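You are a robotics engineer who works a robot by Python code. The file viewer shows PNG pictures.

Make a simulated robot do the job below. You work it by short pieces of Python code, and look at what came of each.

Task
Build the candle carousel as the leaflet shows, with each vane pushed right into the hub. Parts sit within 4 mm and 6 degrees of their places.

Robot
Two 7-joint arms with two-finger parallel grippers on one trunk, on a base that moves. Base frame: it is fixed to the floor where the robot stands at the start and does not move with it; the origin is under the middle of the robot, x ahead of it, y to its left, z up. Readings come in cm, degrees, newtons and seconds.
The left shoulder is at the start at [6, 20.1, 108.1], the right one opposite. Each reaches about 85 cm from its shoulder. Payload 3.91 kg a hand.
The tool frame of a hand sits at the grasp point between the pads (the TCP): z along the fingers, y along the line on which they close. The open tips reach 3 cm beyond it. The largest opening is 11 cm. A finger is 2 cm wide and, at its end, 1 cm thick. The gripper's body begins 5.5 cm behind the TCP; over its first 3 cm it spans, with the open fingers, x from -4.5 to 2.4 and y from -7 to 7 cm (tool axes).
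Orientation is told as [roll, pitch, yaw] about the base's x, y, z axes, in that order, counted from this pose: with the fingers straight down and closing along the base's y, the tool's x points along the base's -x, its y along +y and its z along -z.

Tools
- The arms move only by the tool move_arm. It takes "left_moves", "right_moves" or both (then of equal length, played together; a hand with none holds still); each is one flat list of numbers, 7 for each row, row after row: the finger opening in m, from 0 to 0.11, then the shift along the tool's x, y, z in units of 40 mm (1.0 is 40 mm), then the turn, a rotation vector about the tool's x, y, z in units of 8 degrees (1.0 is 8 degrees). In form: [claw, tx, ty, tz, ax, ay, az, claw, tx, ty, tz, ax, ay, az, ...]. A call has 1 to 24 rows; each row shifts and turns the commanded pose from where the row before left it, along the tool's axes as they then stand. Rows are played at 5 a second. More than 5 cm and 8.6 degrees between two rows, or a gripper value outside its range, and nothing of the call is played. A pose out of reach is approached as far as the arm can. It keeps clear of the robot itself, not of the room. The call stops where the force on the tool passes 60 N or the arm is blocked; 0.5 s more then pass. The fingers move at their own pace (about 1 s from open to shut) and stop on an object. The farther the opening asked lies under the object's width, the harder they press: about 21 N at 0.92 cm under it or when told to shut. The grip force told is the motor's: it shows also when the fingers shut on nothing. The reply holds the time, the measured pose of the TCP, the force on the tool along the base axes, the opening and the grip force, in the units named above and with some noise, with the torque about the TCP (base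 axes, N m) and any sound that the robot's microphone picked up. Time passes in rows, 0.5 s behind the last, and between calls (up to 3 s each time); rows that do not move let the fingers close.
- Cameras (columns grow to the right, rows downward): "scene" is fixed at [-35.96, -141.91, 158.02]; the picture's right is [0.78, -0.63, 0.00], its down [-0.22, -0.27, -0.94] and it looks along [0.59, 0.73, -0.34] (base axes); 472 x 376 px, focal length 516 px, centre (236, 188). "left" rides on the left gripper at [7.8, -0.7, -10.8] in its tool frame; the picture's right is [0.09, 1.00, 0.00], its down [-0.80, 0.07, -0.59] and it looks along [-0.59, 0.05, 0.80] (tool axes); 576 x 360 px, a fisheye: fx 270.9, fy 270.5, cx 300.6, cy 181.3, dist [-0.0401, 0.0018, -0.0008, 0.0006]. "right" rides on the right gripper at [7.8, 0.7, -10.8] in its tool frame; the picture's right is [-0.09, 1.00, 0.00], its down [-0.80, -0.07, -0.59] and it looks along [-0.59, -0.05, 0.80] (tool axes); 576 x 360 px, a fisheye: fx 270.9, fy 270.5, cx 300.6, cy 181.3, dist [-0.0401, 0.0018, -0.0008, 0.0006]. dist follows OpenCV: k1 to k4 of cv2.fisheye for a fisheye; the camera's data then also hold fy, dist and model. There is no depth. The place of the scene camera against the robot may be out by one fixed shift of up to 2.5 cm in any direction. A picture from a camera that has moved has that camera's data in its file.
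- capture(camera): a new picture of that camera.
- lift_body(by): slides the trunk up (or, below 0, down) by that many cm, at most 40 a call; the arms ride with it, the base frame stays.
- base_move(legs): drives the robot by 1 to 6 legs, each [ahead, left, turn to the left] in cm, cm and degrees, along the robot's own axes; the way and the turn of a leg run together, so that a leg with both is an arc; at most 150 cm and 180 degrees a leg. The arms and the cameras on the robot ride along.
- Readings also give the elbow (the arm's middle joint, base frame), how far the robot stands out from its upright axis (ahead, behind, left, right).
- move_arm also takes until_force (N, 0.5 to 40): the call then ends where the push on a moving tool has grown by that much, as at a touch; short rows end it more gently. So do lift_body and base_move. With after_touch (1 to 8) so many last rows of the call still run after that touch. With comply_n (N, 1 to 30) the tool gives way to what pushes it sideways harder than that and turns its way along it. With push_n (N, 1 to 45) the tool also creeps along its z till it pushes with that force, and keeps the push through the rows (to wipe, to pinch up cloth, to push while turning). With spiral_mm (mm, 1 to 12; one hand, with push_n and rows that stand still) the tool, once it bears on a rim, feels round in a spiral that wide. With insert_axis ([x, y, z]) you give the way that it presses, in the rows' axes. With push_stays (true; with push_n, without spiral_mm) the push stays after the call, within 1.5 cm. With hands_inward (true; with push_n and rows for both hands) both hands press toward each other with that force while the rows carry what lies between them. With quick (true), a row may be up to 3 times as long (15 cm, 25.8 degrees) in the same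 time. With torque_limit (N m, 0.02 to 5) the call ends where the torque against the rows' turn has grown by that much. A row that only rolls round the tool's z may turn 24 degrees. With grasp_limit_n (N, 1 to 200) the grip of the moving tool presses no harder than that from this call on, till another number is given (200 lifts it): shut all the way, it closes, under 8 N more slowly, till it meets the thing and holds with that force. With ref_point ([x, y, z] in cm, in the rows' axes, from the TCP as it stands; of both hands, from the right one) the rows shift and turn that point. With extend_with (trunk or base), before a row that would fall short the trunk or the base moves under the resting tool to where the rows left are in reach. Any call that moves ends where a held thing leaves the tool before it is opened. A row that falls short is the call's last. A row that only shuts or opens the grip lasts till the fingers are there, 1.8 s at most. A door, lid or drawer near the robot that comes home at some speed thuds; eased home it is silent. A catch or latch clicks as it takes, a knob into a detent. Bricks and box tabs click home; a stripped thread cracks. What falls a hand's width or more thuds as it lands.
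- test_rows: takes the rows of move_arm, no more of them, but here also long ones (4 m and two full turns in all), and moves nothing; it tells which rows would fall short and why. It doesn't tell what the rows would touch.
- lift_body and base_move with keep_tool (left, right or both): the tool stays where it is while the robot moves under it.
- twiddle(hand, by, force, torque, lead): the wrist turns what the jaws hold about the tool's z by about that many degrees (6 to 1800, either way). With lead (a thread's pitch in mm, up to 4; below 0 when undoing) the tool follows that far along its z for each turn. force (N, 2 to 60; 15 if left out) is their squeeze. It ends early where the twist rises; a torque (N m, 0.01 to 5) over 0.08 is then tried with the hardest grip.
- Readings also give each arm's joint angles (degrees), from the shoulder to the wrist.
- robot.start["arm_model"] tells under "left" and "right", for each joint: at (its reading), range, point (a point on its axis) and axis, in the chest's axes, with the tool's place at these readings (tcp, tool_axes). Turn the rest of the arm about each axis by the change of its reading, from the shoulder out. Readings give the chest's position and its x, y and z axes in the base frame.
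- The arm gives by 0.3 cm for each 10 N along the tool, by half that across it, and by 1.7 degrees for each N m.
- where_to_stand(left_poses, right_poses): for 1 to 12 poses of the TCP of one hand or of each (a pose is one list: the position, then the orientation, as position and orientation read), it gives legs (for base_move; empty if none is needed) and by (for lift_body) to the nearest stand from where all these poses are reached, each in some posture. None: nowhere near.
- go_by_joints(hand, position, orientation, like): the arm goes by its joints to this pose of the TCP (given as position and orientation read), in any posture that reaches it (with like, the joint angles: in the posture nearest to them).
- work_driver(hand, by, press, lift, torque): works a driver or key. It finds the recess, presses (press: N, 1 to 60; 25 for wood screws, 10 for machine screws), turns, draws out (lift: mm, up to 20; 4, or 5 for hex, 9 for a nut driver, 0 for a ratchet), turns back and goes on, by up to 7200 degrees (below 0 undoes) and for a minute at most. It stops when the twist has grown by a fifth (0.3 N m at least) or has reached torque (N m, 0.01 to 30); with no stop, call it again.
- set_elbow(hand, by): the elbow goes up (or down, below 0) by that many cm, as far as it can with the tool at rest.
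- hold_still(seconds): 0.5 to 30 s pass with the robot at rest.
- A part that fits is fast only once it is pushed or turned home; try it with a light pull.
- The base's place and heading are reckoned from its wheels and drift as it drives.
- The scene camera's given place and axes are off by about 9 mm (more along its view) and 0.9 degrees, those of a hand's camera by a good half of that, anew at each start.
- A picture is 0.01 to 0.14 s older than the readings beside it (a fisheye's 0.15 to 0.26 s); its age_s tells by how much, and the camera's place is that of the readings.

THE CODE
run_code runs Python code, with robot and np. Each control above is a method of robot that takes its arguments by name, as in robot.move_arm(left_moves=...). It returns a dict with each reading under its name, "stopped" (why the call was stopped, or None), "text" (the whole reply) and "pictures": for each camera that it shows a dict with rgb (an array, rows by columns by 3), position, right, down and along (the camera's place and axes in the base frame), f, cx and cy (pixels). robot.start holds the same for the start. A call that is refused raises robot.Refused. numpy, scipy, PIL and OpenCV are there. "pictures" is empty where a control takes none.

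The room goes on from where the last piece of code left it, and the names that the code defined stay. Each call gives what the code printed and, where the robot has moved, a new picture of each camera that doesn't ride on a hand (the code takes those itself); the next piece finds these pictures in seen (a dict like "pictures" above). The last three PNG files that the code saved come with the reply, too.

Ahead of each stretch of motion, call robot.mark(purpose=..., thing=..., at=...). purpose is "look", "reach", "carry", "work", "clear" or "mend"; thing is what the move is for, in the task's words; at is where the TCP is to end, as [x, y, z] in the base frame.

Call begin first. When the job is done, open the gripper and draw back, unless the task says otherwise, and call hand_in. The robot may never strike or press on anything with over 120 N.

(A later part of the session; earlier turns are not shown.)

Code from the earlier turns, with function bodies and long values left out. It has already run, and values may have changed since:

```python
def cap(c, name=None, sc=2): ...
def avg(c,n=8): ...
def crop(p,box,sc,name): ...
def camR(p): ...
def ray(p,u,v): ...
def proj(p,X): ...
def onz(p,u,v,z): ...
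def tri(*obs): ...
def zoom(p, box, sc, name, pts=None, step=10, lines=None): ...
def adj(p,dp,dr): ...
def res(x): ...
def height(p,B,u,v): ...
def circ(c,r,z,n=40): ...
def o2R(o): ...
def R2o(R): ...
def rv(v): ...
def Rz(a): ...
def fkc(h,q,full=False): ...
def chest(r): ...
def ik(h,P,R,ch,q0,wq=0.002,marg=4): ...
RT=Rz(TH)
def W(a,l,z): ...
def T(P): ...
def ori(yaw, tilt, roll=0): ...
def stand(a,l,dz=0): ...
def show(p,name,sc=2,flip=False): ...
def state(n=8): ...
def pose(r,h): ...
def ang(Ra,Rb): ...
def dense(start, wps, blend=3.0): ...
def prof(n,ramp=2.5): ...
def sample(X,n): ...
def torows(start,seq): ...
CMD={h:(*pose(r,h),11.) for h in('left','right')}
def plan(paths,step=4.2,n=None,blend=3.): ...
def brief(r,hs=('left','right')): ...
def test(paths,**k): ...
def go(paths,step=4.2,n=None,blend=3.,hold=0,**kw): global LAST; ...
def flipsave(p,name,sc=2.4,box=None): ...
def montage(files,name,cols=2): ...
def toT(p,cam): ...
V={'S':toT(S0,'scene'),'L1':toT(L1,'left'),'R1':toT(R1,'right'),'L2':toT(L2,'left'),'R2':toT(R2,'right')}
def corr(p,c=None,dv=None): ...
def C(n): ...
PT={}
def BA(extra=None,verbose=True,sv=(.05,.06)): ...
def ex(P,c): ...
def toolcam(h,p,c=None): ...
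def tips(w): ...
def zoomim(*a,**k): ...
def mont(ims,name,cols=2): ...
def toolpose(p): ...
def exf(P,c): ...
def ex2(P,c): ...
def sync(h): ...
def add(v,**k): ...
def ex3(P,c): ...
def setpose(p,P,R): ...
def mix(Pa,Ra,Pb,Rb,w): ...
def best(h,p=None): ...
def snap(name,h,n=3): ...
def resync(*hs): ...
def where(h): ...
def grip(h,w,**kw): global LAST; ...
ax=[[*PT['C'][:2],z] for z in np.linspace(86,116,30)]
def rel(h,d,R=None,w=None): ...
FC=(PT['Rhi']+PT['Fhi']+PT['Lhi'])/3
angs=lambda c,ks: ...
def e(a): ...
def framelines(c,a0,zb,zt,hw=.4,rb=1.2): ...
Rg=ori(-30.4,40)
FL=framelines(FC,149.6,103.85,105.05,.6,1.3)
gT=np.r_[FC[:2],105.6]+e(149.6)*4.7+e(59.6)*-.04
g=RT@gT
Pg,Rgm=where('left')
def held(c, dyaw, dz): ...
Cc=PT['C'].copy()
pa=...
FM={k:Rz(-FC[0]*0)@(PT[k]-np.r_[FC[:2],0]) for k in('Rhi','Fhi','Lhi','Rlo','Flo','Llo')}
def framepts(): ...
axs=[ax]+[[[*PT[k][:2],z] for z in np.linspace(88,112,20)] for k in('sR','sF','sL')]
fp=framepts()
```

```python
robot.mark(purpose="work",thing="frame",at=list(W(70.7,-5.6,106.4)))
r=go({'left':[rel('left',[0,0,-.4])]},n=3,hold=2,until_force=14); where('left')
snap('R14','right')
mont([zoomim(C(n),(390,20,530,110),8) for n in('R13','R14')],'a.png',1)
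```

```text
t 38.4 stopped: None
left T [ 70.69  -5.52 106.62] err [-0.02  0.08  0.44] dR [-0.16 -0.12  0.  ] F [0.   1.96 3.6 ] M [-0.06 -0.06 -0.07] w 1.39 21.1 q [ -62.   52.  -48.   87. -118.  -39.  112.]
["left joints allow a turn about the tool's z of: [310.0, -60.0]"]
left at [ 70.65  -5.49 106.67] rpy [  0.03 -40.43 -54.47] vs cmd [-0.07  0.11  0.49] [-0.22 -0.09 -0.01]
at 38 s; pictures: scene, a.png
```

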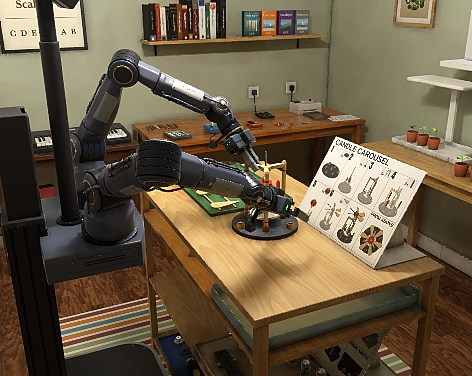

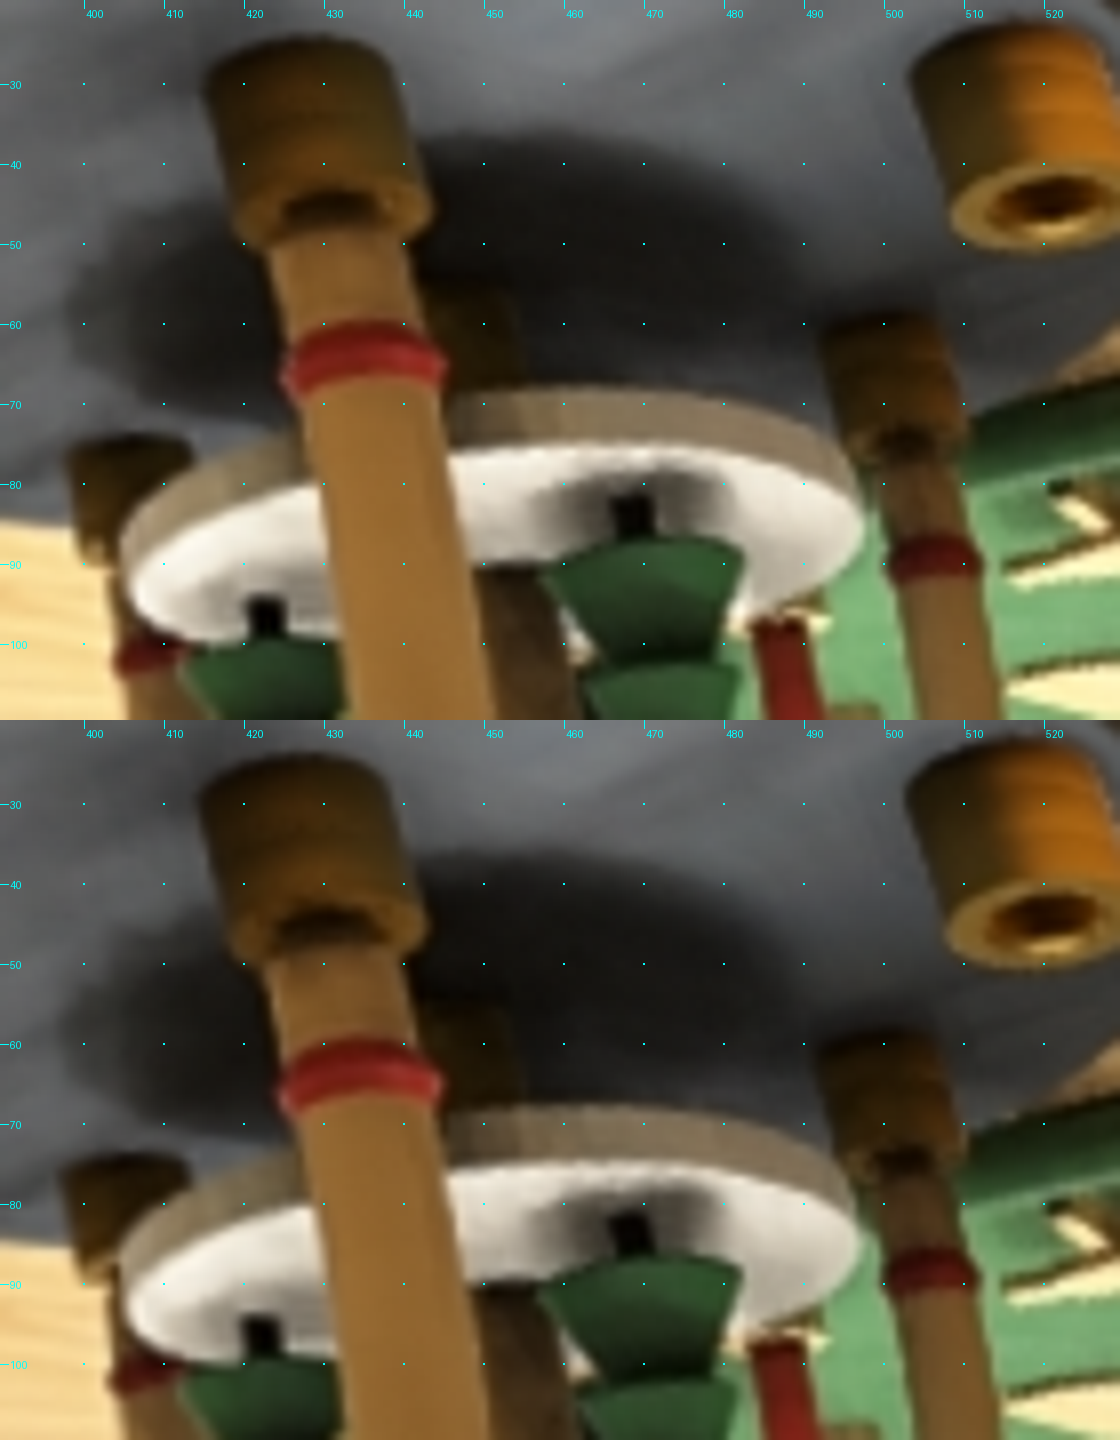

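```python
print({k:PT[k] for k in('k1','k2','k3','h1','h2','h3')})
def boxpts(x,y,z,d=1.):
    g=[np.linspace(a,b,max(2,int((b-a)/d)+2)) for a,b in(x,y,z)]; P=np.array(np.meshgrid(*g,indexing='ij')).reshape(3,-1).T
    m=np.zeros(len(P),bool)
    for i,(a,b) in enumerate((x,y,z)): m|=np.isclose(P[:,i],a)|np.isclose(P[:,i],b)
    return P[m]
def handpts(w):
    f=np.vstack([boxpts((-1,1),(w/2,w/2+1),(0,3),.5),boxpts((-1.1,1.1),(w/2,w/2+1.6),(-5.5,0),.8)]); f=np.vstack([f,f*[1,-1,1]])
    body=np.vstack([boxpts((-4.5,2.4),(-7,7),(-8.5,-5.5)),boxpts((-4.5,4),(-6,6),(-13,-8.5),1.5),[[4.8*np.cos(t),4.8*np.sin(t),z] for t in np.linspace(0,6.28,16) for z in range(-25,-12,2)]])
    cam=boxpts((-2.8,2.8),(-2.2,2.2),(-4.5,.5),1.2)@np.array([[0,1,0],[-.804,0,-.595],[-.595,0,.804]])+[7.8,0,-10.8]
    return f,np.vstack([body,cam])
WORLD={}
def capsule(n,a,b,r): WORLD[n]=(np.array(a,float),np.array(b,float),r)
def post(n,c,z0,z1,r): capsule(n,[c[0],c[1],z0],[c[0],c[1],z1-r*.6],r)
for k in('sR','sL','sF'): post('leg'+k,PT[k],86,106.9,.8); capsule('arm'+k,[*PT[k][:2],105.4],[*Cc[:2],105.4],.85)
post('rod',Cc,86,111,.4); post('trees',Cc,90,94,4.6)
for k in('cN','cR','cL'): post(k,PT[k],86,88.3,1.3)
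for k in('k1','k2','k3'): post(k,PT[k],86,93.6,.7); post('h'+k[1],PT[k],85,87.2,1.2)
post('hub',[85.7,16.1],88,91.5,3); post('stand',[84.55,26.45],85,88.7,1.3)
def dist_world(P,skip=()):
    out={}
    for n,(a,b,r_) in WORLD.items():
        if n in skip: continue
        t=np.clip((P-a)@(b-a)/max((b-a)@(b-a),1e-9),0,1); out[n]=np.linalg.norm(P-a-t[:,None]*(b-a),axis=1).min()-r_
    fl=np.where((P[:,0]>59.5)&(P[:,1]>4.5),np.where(P[:,0]<73,87.1,86),np.where(np.linalg.norm(P[:,:2]-Cc[:2],axis=1)<11.3,86.4,84.8)); out['floor']=(P[:,2]-fl).min()
    dl=((87.3+(P[:,2]-85.2)*.45)-P[:,0])*.91; out['leaflet']=np.maximum(np.maximum(dl,P[:,1]+5.5),P[:,2]-113).min()
    return out
from scipy.spatial import cKDTree
def clear(paths,skip=(),top=3,**k):
    seq,rows=plan(paths,**k); N=len(next(iter(seq.values()))); best_={}; hh=1e9
    for i in range(N):
        cl={}
        for h in('left','right'):
            P,R,w=seq[h][i] if h in seq else CMD[h]; f,b=handpts(max(w,1)); f=T(P+f@R.T); b=T(P+b@R.T); cl[h]=np.vstack([f,b])
            if h in seq:
                for part,X in(('finger',f),('body',b)):
                    for n,d in dist_world(X,skip).items():
                        if d<best_.get((h,part,n),(1e9,))[0]: best_[(h,part,n)]=(round(float(d),1),i)
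        hh=min(hh,cKDTree(cl['left']).query(cl['right'])[0].min())
    for h in seq: print(h,sorted([(v,k[1:]) for k,v in best_.items() if k[0]==h])[:top])
    print('hand-hand',round(hh,1),'rows',N)
def cpose(c,z,yaw,tilt=45,beyond=1.5):
    R=ori(yaw,tilt); return W(c[0],c[1],z)-R[:,2]*beyond,R
def back(pr,d,w): return (pr[0]-pr[1][:,2]*d,pr[1],w)
gk1=cpose(PT['k1'],90.8,3)
CMD['left']=(CMD['left'][0]+[0,0,.4],CMD['left'][1],3.2)
pa={'left':[back(CMD['left'],5,3.2),(W(66,10,112),ori(-42,42),3.2),(W(72,32,103),ori(-25,45),3.2)],
    'right':[(W(64,-23,99),ori(15,50),5),(W(62,-9,99),ori(8,47),3.2),(W(65,6,99),ori(3,45),3.2),back(gk1,5,3.2)]}
clear(pa); test(pa); CMD['left']=(CMD['left'][0]-[0,0,.4],CMD['left'][1],0)
```

```text
{'k1': array([78.13,  9.5 , 93.02]), 'k2': array([83.24,  9.43, 92.95]), 'k3': array([88.27,  9.45, 93.  ]), 'h1': array([78.19,  9.39, 87.09]), 'h2': array([83.23,  9.44, 87.09]), 'h3': array([88.2 ,  9.48, 87.09])}
left [((0.7, 0), ('finger', 'armsL')), ((1.0, 0), ('finger', 'legsL')), ((2.1, 0), ('finger', 'armsF'))]
right [((1.8, 13), ('finger', 'k1')), ((2.1, 8), ('finger', 'legsL')), ((2.6, 0), ('finger', 'legsR'))]
hand-hand 8.1 rows 14
14 every row is in reach
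at 38 s; pictures: scene
```

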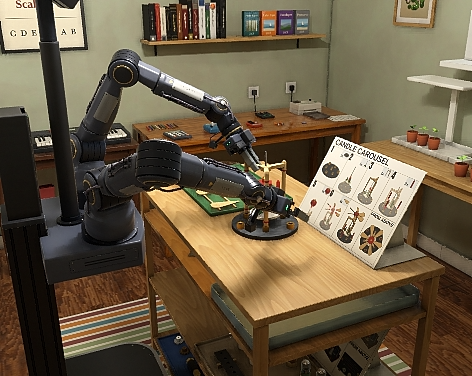

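```python
robot.mark(purpose="clear",thing="frame",at=list(W(67.5,-1,110.5)))
r=grip('left',3.2); resync('left','right')
pa={'left':[back(CMD['left'],5,3.2),(W(66,10,112),ori(-42,42),3.2),(W(72,32,103),ori(-25,45),3.2)],
    'right':[(W(64,-23,99),ori(15,50),5),(W(61.5,-9,99),ori(8,47),3.2),(W(64.5,6.5,99),ori(3,45),3.2),back(gk1,5,3.2)]}
robot.mark(purpose="reach",thing="first candle",at=list(gk1[0]))
r=go(pa,step=3.8); where('left');where('right')
snap('L15','left');snap('R15','right')
pts=[PT[k] for k in('k1','k2','k3','h1','h2','h3','hubc','cL','cN','sL','sF','v0t','v1t','v2t')]
zoom(C('L15'),(0,0,576,240),2.6,'a.png',pts=pts,step=20); zoom(C('R15'),(100,0,500,240),3.6,'b.png',pts=pts,step=20)
```

```text
t 39.7 stopped: None
left T [ 70.7   -5.54 106.65] err [-0.02  0.06  0.47] dR [-0.04 -0.12 -0.14] F [ 1.04  0.79 -0.1 ] M [ 0.01 -0.02  0.02] w 3.15 0.1 q [ -62.   52.  -48.   87. -118.  -39.  112.]
["left joints allow a turn about the tool's z of: [310.0, -60.0]"]
t 43.8 stopped: None
left T [ 71.95  32.13 102.77] err [-0.05  0.13 -0.23] dR [-0.07  0.36 -0.01] F [ 0.8  -0.31 -0.3 ] M [0.02 0.01 0.  ] w 3.15 0.0 q [ -30.   30.  -54.  108. -104.  -34.   76.]
right T [73.46  9.18 95.56] err [-0.08 -0.07  0.16] dR [-0.05 -0.3   0.13] F [-0.48 -0.13  0.2 ] M [-0.01  0.01  0.03] w 3.26 0.1 q [-23.  51.   9. 101.  75. -39. -69.]
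["left joints allow a turn about the tool's z of: [290.0, -90.0]", "right joints allow a turn about the tool's z of: [300.0, -100.0]"]
left at [ 71.88  32.12 102.9 ] rpy [ -0.41 -44.67 -24.72] vs cmd [-0.12  0.12 -0.1 ] [-0.13  0.42 -0.01]
right at [73.53  9.21 95.5 ] rpy [ -0.05 -45.2    3.16] vs cmd [-0.01 -0.04  0.11] [-0.03 -0.2   0.12]
at 44 s; pictures: scene, a.png, b.png
```

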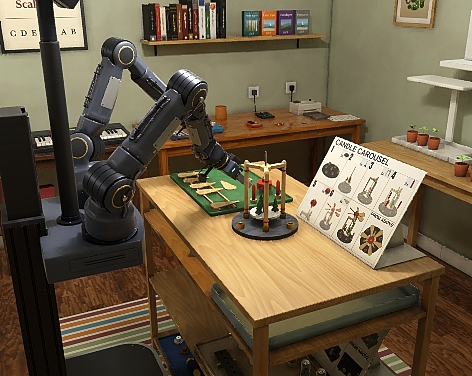

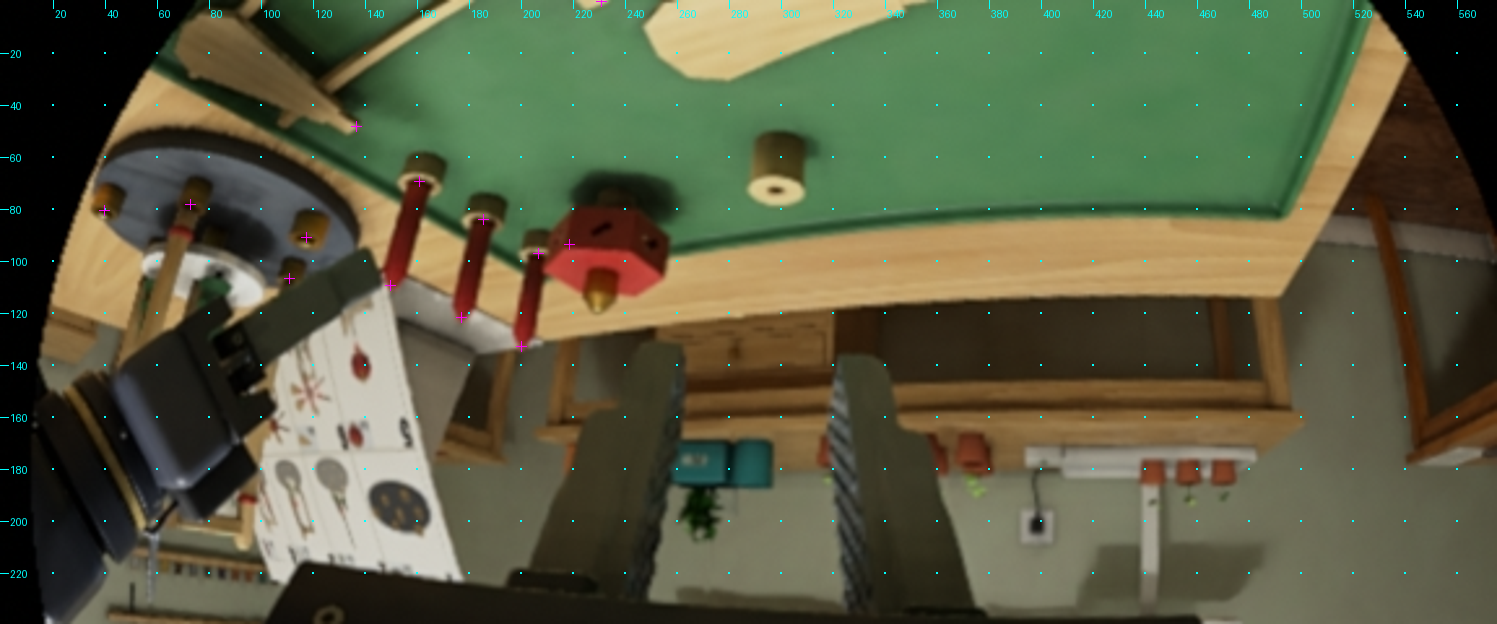

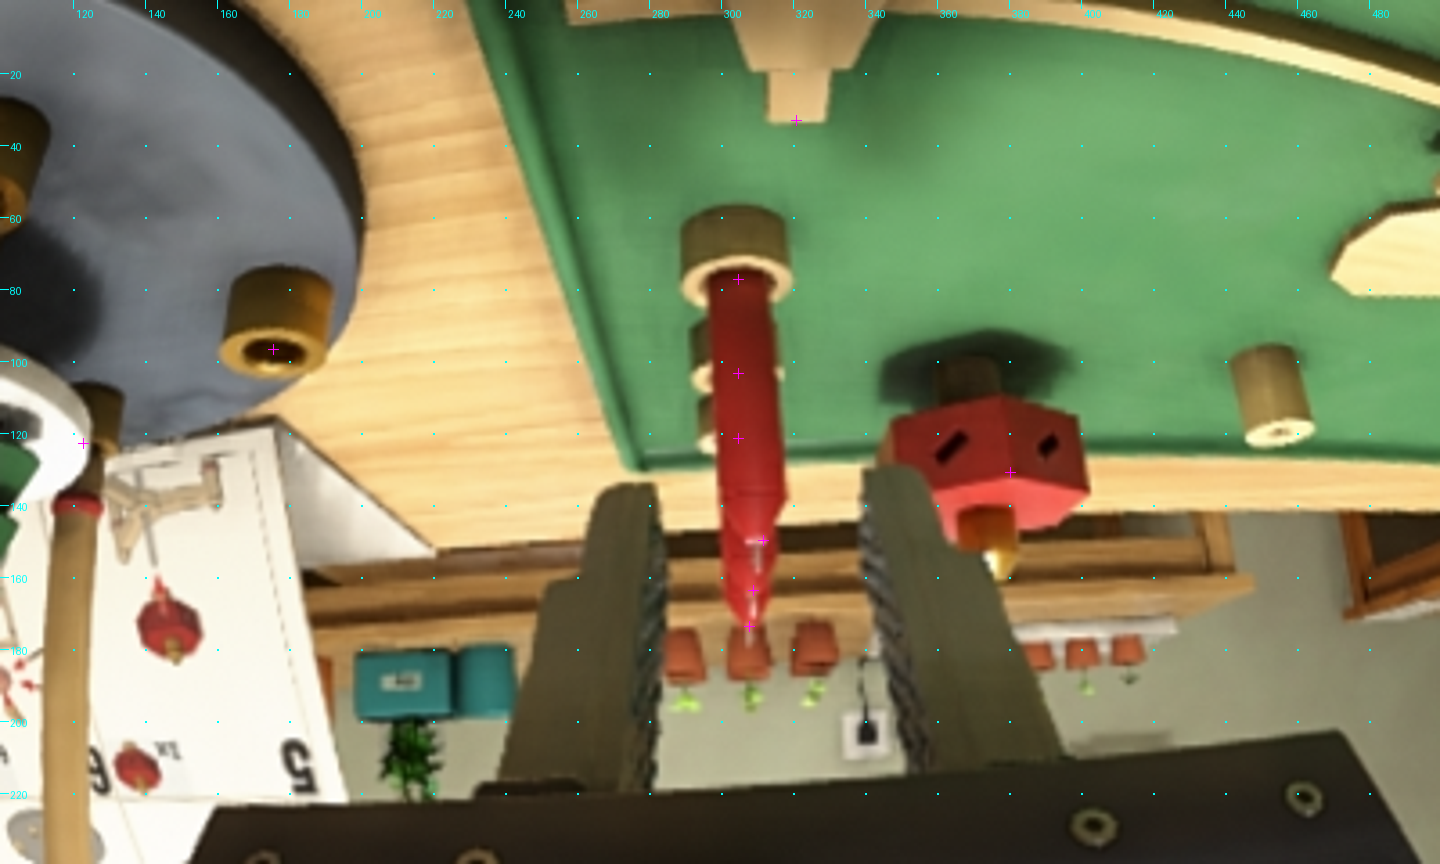

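```python
resync('right')
K1=np.array([78.19,9.41]); gk1=cpose(K1,90.8,3)
r=go({'right':[(*gk1,2.8)]},step=2.4); where('right')
r=grip('right',0); Pk,Rk=where('right')
def cp3(c,z,yaw,w=0,tilt=45): return (*cpose(c,z,yaw,tilt),w)
gk2=cpose([83.24,9.44],90.8,-20)
del WORLD['k1']
pa={'right':[cp3(K1,94.3,3),cp3([71,8],96.5,3),cp3([62,-2],96.5,10),cp3([61,-15],96.5,35),cp3([68,-22.5],96.5,68),cp3([77,-21],96,92),cp3(PT['cR'],94.2,95)],'left':[(W(72,30,102.5),ori(-25,45),3.2),back(gk2,5,3.2)]}
clear(pa); test(pa)
```

```text
t 45.0 stopped: None
right T [77.08  9.49 91.78] err [-0.06  0.14 -0.08] dR [-0.21 -0.01  0.09] F [ 0.36  0.2  -0.5 ] M [-0.01 -0.    0.01] w 2.85 0.0 q [-21.  58.   7.  93.  72. -36. -69.]
["right joints allow a turn about the tool's z of: [300.0, -300.0]"]
right at [77.09  9.54 91.75] rpy [ -0.28 -44.99   3.28] vs cmd [-0.04  0.19 -0.11] [-0.2  -0.    0.08]
t 45.7 stopped: None
right T [77.04  9.48 91.8 ] err [-0.09  0.12 -0.06] dR [-0.21 -0.11  0.19] F [-0.49 -1.68 -0.7 ] M [ 0.    0.   -0.04] w 1.29 21.5 q [-21.  58.   7.  93.  72. -36. -69.]
["right joints allow a turn about the tool's z of: [300.0, -300.0]"]
right at [77.05  9.52 91.77] rpy [ -0.34 -45.04   3.36] vs cmd [-0.08  0.17 -0.09] [-0.24 -0.05  0.12]
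right [((2.0, 4), ('body', 'armsL')), ((2.0, 4), ('body', 'legsL')), ((2.6, 0), ('finger', 'k2'))]
left [((1.8, 20), ('finger', 'k2')), ((3.2, 18), ('finger', 'hub')), ((5.1, 20), ('finger', 'h1'))]
hand-hand 9.0 rows 21
21 every row is in reach
at 46 s; pictures: scene
```

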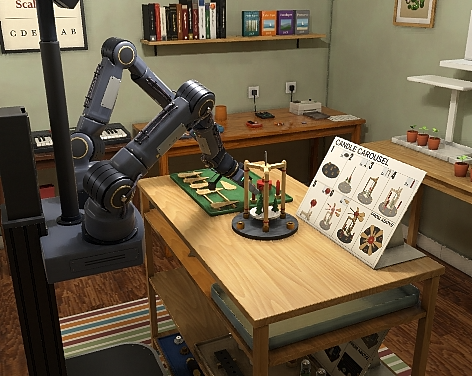

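```python
resync('right')
pa={'right':[cp3(K1,94.3,3),cp3([70,9.5],96.5,3),cp3([61,-1],96.5,10),cp3([60.5,-15],96.5,35),cp3([68,-22.5],96.5,68),cp3([77,-21],96,92),cp3(PT['cR'],94.2,95)],'left':[(W(72,30,102.5),ori(-25,45),3.2),back(gk2,5,3.2)]}
clear(pa)
robot.mark(purpose="carry",thing="first candle",at=list(cpose(PT['cR'],91.6,95)[0]))
r=go(pa,step=4.0); where('right');where('left')
snap('L16','left');snap('R16','right'); V['S16']=toT(avg('scene',4),'scene')
def vline(c,z0=86,z1=98): return [[c[0],c[1],z] for z in np.linspace(z0,z1,12)]
zoom(C('R16'),(230,30,390,210),6,'a.png',lines=[vline(PT['cR']),circ(PT['cR'],1.25,88.08)])
zoom(C('L16'),(130,30,390,210),5,'b.png',pts=pts)
zoom(C('S16'),(255,185,315,240),12,'c.png',lines=[vline(PT['cR'])])
```

```text
right [((2.6, 0), ('finger', 'h1')), ((2.6, 0), ('finger', 'k2')), ((2.8, 20), ('finger', 'trees'))]
left [((1.8, 20), ('finger', 'k2')), ((3.2, 18), ('finger', 'hub')), ((5.1, 20), ('finger', 'h1'))]
hand-hand 7.8 rows 21
t 51.8 stopped: None
right T [ 78.71 -17.95  95.12] err [ 0.03 -0.22 -0.14] dR [-0.01  0.07 -0.43] F [-0.57 -0.98  0.  ] M [-0.02 -0.03 -0.01] w 1.23 21.2 q [ 39.  72.  67.  48. -36.  87. -91.]
left T [78.89 11.03 95.  ] err [-0.03  0.02 -0.4 ] dR [0.37 0.4  0.21] F [ 0.14  1.07 -0.1 ] M [ 0.   -0.01 -0.06] w 3.15 0.1 q [-42.  56. -39.  96. -69. -13.  73.]
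["left joints allow a turn about the tool's z of: [290.0, -330.0]", "right joints allow a turn about the tool's z of: [280.0, -90.0]"]
right at [ 78.66 -17.88  95.14] rpy [  0.13 -44.99  94.49] vs cmd [-0.02 -0.16 -0.12] [-0.02  0.09 -0.42]
left at [78.86 11.1  95.06] rpy [  0.3  -44.53 -20.07] vs cmd [-0.06  0.09 -0.34] [0.36 0.36 0.14]
at 52 s; pictures: scene, a.png, b.png, c.png
```

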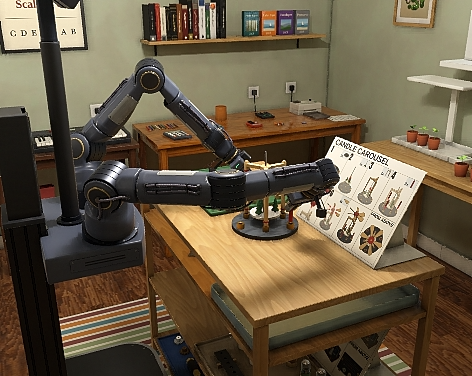

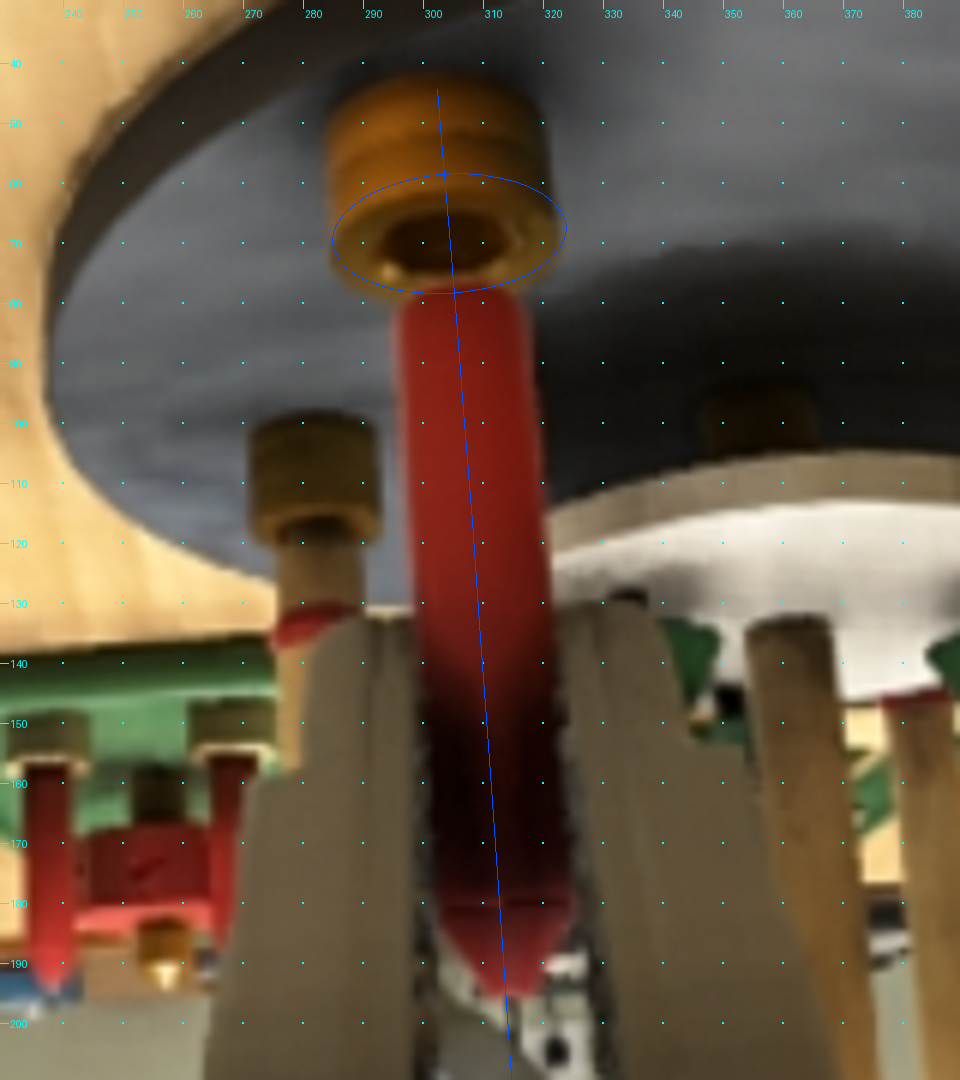

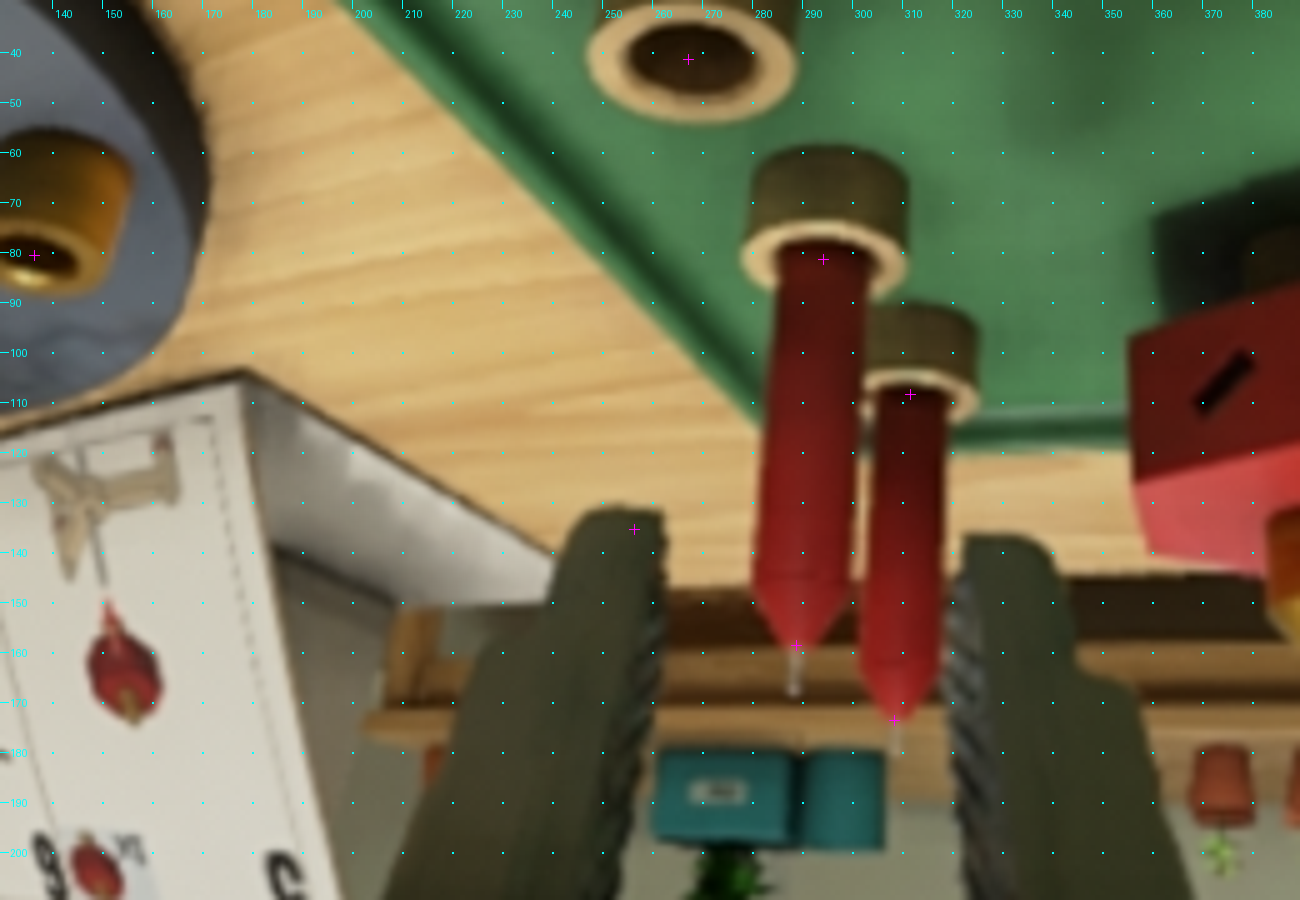

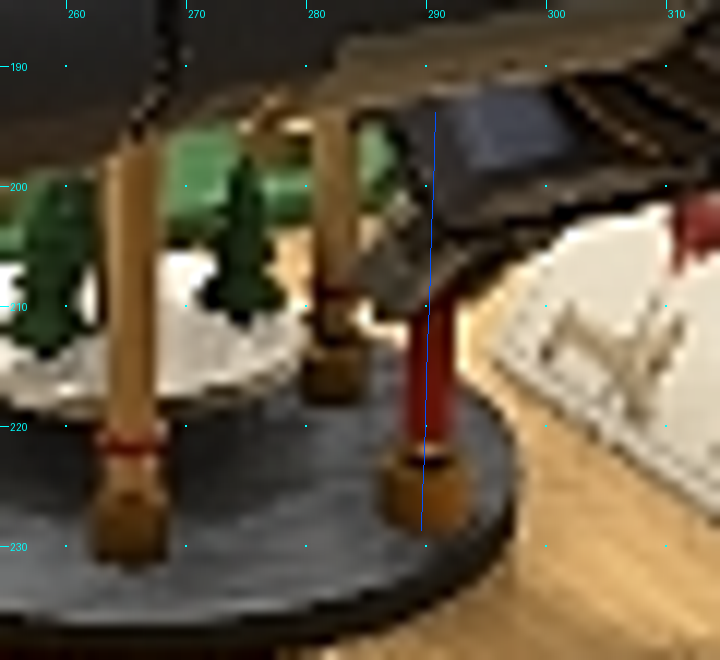

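```python
r=go({'right':[rel('right',[.07,.15,-.5]),rel('right',[.07,.15,-3.2])]},step=.55,blend=.2,until_force=6); where('right')
snap('R17','right')
zoom(C('R17'),(230,30,390,210),5,'a.png',lines=[vline(PT['cR'])])
```

```text
t 53.4 stopped: stopped in row 5 (right hand): the force on the tool changed by as much as was asked; the commanded pose now lies on the row's line, as far along as the tool got
right T [ 78.81 -17.72  94.06] err [ 0.06 -0.14  2.  ] dR [-0.12  0.2  -0.39] F [-1.54 -0.82  0.3 ] M [-0.05  0.08  0.02] w 1.23 21.4 q [ 39.  73.  66.  48. -37.  86. -91.]
["right joints allow a turn about the tool's z of: [290.0, -80.0]", "stopped in row 5 (right hand): the force on the tool changed by as much as was asked; the commanded pose now lies on the row's line, as far along as the tool got"]
right at [ 78.77 -17.7   94.1 ] rpy [  0.31 -44.92  94.37] vs cmd [-0.04  0.02  0.04] [ 0.02  0.01 -0.02]
at 53 s; pictures: scene, a.png
```

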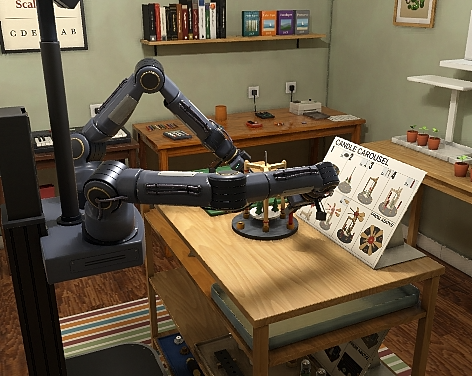

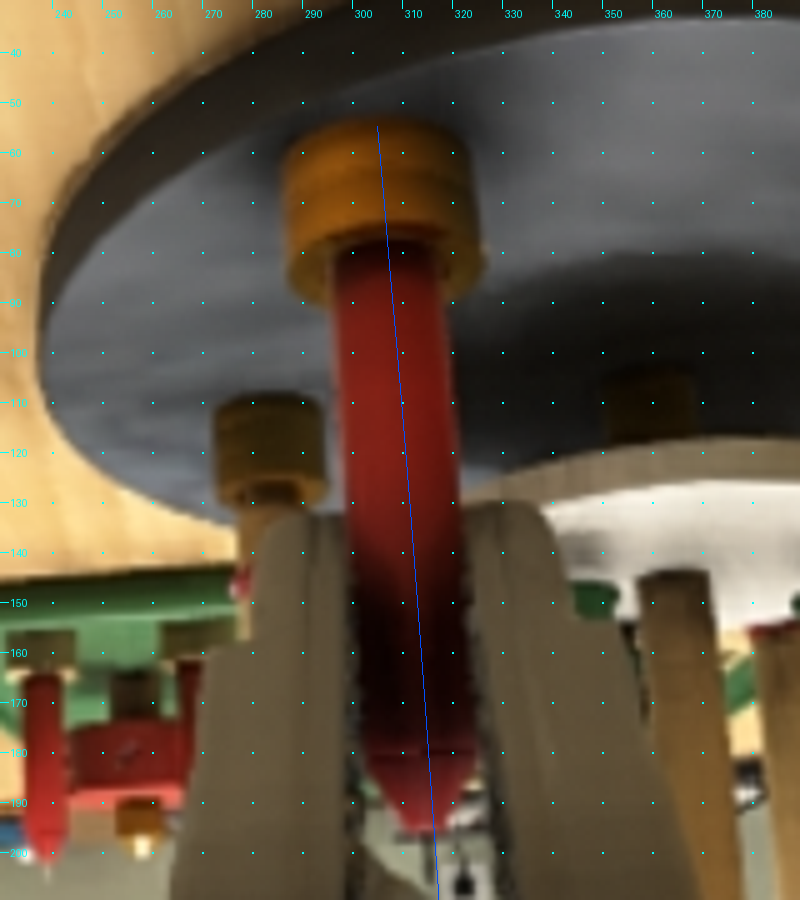

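```python
robot.mark(purpose="work",thing="first candle",at=list(cpose(PT['cR'],91.6,95)[0]))
r=go({'right':[rel('right',[-.08,-.07,-.05]),rel('right',[-.08,-.07,-2.0])]},step=.3,blend=.05,until_force=9); where('right')
snap('R18','right')
zoom(C('R18'),(230,30,390,210),5,'a.png',lines=[vline(PT['cR'])])
```

```text
t 55.6 stopped: stopped in row 9 (right hand): the force on the tool changed by as much as was asked; the commanded pose now lies on the row's line, as far along as the tool got
right T [ 78.66 -17.68  92.72] err [-0.07  0.1   0.66] dR [ 0.02 -0.21 -0.01] F [ 2.02 -1.02  1.1 ] M [-0.05 -0.08  0.01] w 1.23 21.0 q [ 40.  74.  66.  49. -37.  85. -92.]
["right joints allow a turn about the tool's z of: [290.0, -80.0]", "stopped in row 9 (right hand): the force on the tool changed by as much as was asked; the commanded pose now lies on the row's line, as far along as the tool got"]
right at [ 78.67 -17.67  92.74] rpy [ -0.03 -44.86  94.53] vs cmd [0.01 0.02 0.02] [-0.04 -0.02 -0.09]
at 56 s; pictures: scene, a.png
```

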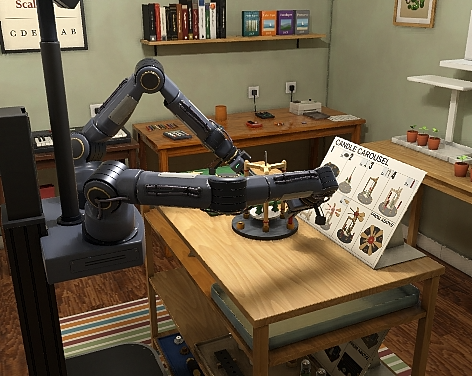

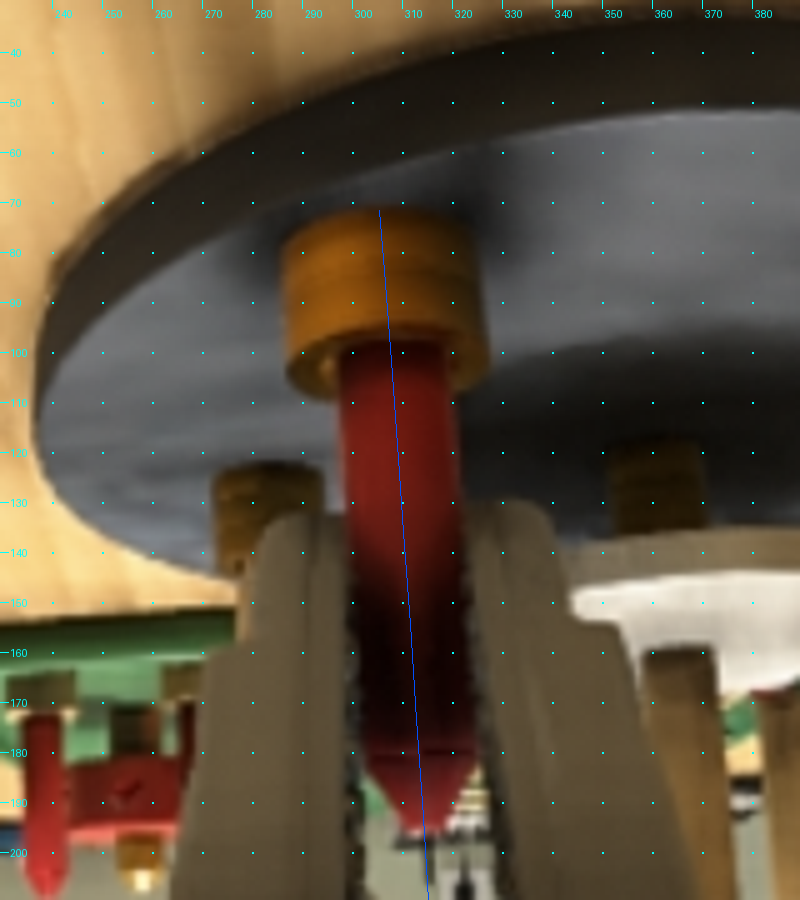

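```python
robot.mark(purpose="clear",thing="first candle",at=list(W(71,-27,112)))
r=grip('right',3.2); resync('left','right'); post('k1',PT['cR'],86,94.4,.7)
pa={'right':[back(CMD['right'],4,3.4),(W(76,-25,103),ori(90,45),7),(W(71,-27,112),ori(83,45),11)],'left':[(*gk2,2.8)]}
clear(pa); test(pa)
robot.mark(purpose="reach",thing="second candle",at=list(gk2[0]))
r=go(pa); where('left'); where('right')
r=grip('left',0); Pk,Rk=where('left')
snap('L19','left');snap('R19','right')
zoom(C('R19'),(100,0,500,240),3.6,'b.png',pts=pts+[PT['cR']],lines=[ax],step=20); zoom(C('L19'),(180,30,480,210),4.5,'a.png',pts=pts)
```

```text
t 56.6 stopped: None
right T [ 78.63 -17.67  92.73] err [-0.02  0.01  0.01] dR [ 0.26  0.52 -0.  ] F [-0.78  0.21  0.1 ] M [0.02 0.03 0.  ] w 3.24 0.2 q [ 39.  74.  66.  48. -37.  86. -92.]
["right joints allow a turn about the tool's z of: [290.0, -80.0]"]
right [((0.8, 0), ('finger', 'k1')), ((2.3, 0), ('finger', 'cR')), ((2.7, 0), ('finger', 'trees'))]
left [((0.7, 7), ('finger', 'k2')), ((1.7, 7), ('finger', 'h2')), ((1.7, 7), ('finger', 'hub'))]
hand-hand 22.7 rows 8
8 every row is in reach
t 58.7 stopped: None
right T [ 71.08 -27.31 111.81] err [ 0.08 -0.31 -0.19] dR [ 0.16 -0.37  0.25] F [-0.09 -0.44  0.  ] M [-0.01  0.02  0.01] w 10.95 0.0 q [ 56.  50.  75.  59. -24.  93. -80.]
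left T [82.26  9.89 91.84] err [ 0.02  0.08 -0.02] dR [0.33 0.09 0.08] F [ 0.57  0.98 -0.2 ] M [ 0.03  0.03 -0.01] w 2.89 0.0 q [-36.  62. -35.  87. -70. -12.  74.]
["left joints allow a turn about the tool's z of: [300.0, -330.0]", "right joints allow a turn about the tool's z of: [280.0, -110.0]"]
left at [82.25  9.85 91.92] rpy [  0.4  -44.77 -20.23] vs cmd [0.   0.04 0.06] [0.35 0.12 0.06]
right at [ 71.01 -27.29 111.79] rpy [ -0.47 -45.2   83.55] vs cmd [ 0.01 -0.29 -0.21] [ 0.16 -0.35  0.22]
t 60.2 stopped: None
left T [82.18  9.88 91.96] err [-0.06  0.08  0.1 ] dR [-0.03 -0.09 -0.3 ] F [-0.69 -1.32 -0.2 ] M [-0.08  0.02 -0.06] w 1.28 21.4 q [-37.  62. -36.  88. -68. -13.  73.]
["left joints allow a turn about the tool's z of: [300.0, -330.0]"]
left at [82.21  9.87 92.01] rpy [  0.02 -45.09 -20.22] vs cmd [-0.04  0.06  0.15] [-0.02 -0.09 -0.2 ]
at 60 s; pictures: scene, b.png, a.png
```

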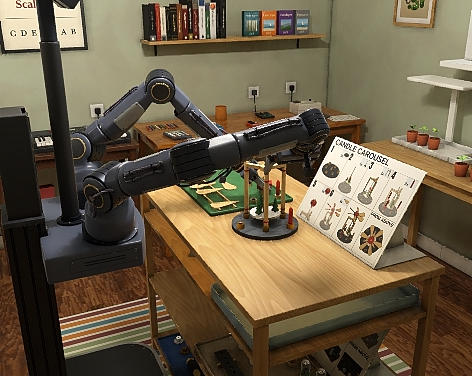

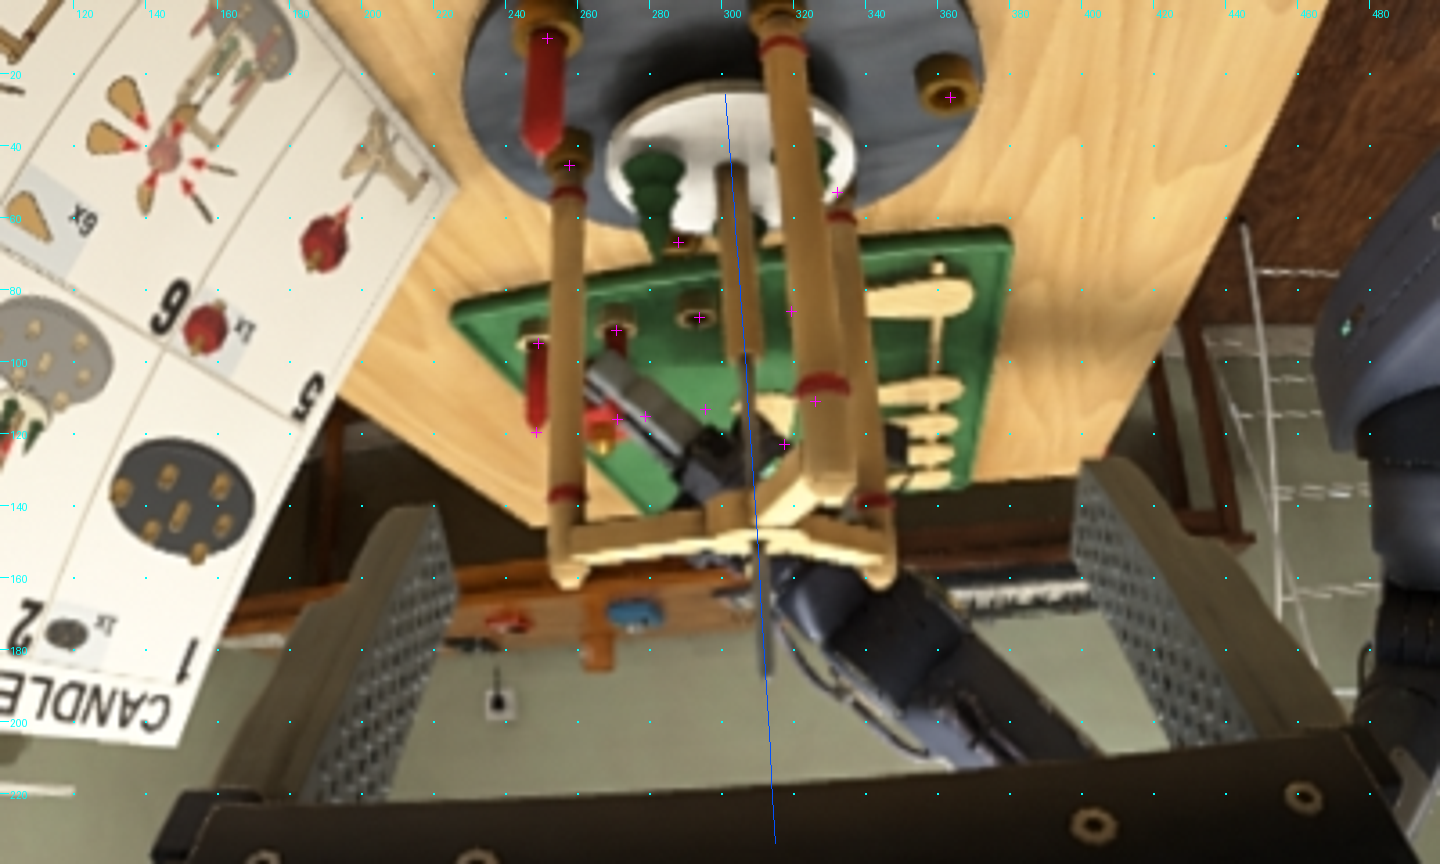

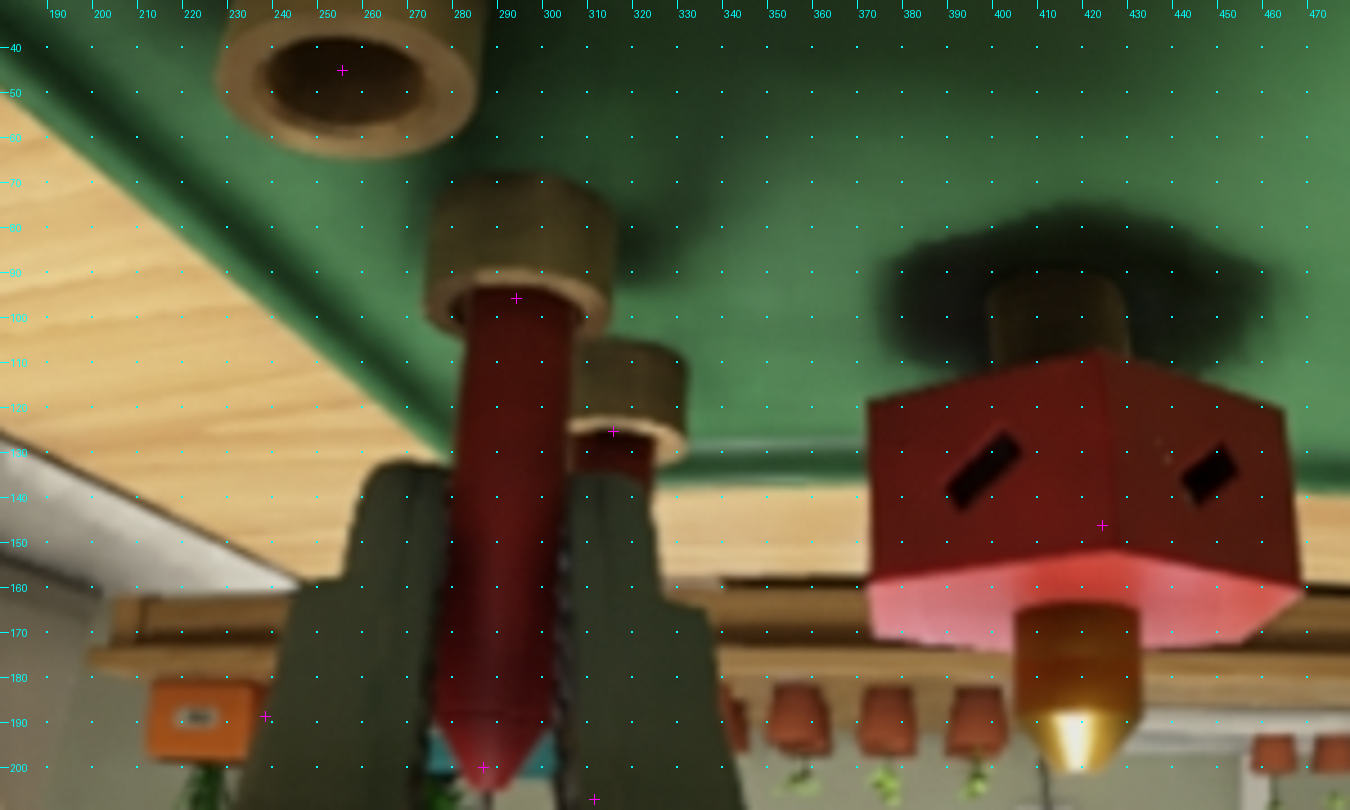

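```python
def heldp(c0,c,dyaw,dz,w=0):
    P=np.r_[c[:2],0]+Rz(dyaw)@(Pk-np.r_[c0[:2],0])+[0,0,dz]; return RT@P,RT@Rz(dyaw)@Rk,w
K2=np.array([83.24,9.44]); WORLD.pop('k2',None); resync('left')
pa={'left':[heldp(K2,K2,0,3.2),heldp(K2,[80,4.5],-30,5),heldp(K2,PT['cL'],-50,4.4),heldp(K2,PT['cL'],-50,3.2)]}
clear(pa,blend=1.2); test(pa)
robot.mark(purpose="carry",thing="second candle",at=list(heldp(K2,PT['cL'],-50,.8)[0]))
r=go(pa,blend=1.2,step=3.6); where('left')
snap('L20','left');snap('R20','right')
zoom(C('L20'),(220,30,380,210),6,'a.png',lines=[vline(PT['cL']),circ(PT['cL'],1.25,88.08)])
zoom(C('R20'),(260,45,320,125),10,'b.png',lines=[vline(PT['cL'])])
```

```text
left [((1.4, 9), ('body', 'legsL')), ((2.3, 0), ('finger', 'k3')), ((2.3, 8), ('body', 'armsL'))]
hand-hand 23.8 rows 10
10 every row is in reach
t 63.6 stopped: None
left T [76.86  0.14 95.07] err [-0.06 -0.14 -0.14] dR [0.01 0.24 0.09] F [-0.8 -0.1  0.3] M [-0.01  0.02  0.  ] w 1.28 20.8 q [ -30.   59.  -25.   78. -114.  -41.   77.]
["left joints allow a turn about the tool's z of: [270.0, -100.0]"]
left at [76.85  0.14 95.15] rpy [ -0.24 -45.03 -69.83] vs cmd [-0.07 -0.14 -0.06] [-0.01  0.2   0.2 ]
at 64 s; pictures: scene, a.png, b.png
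```

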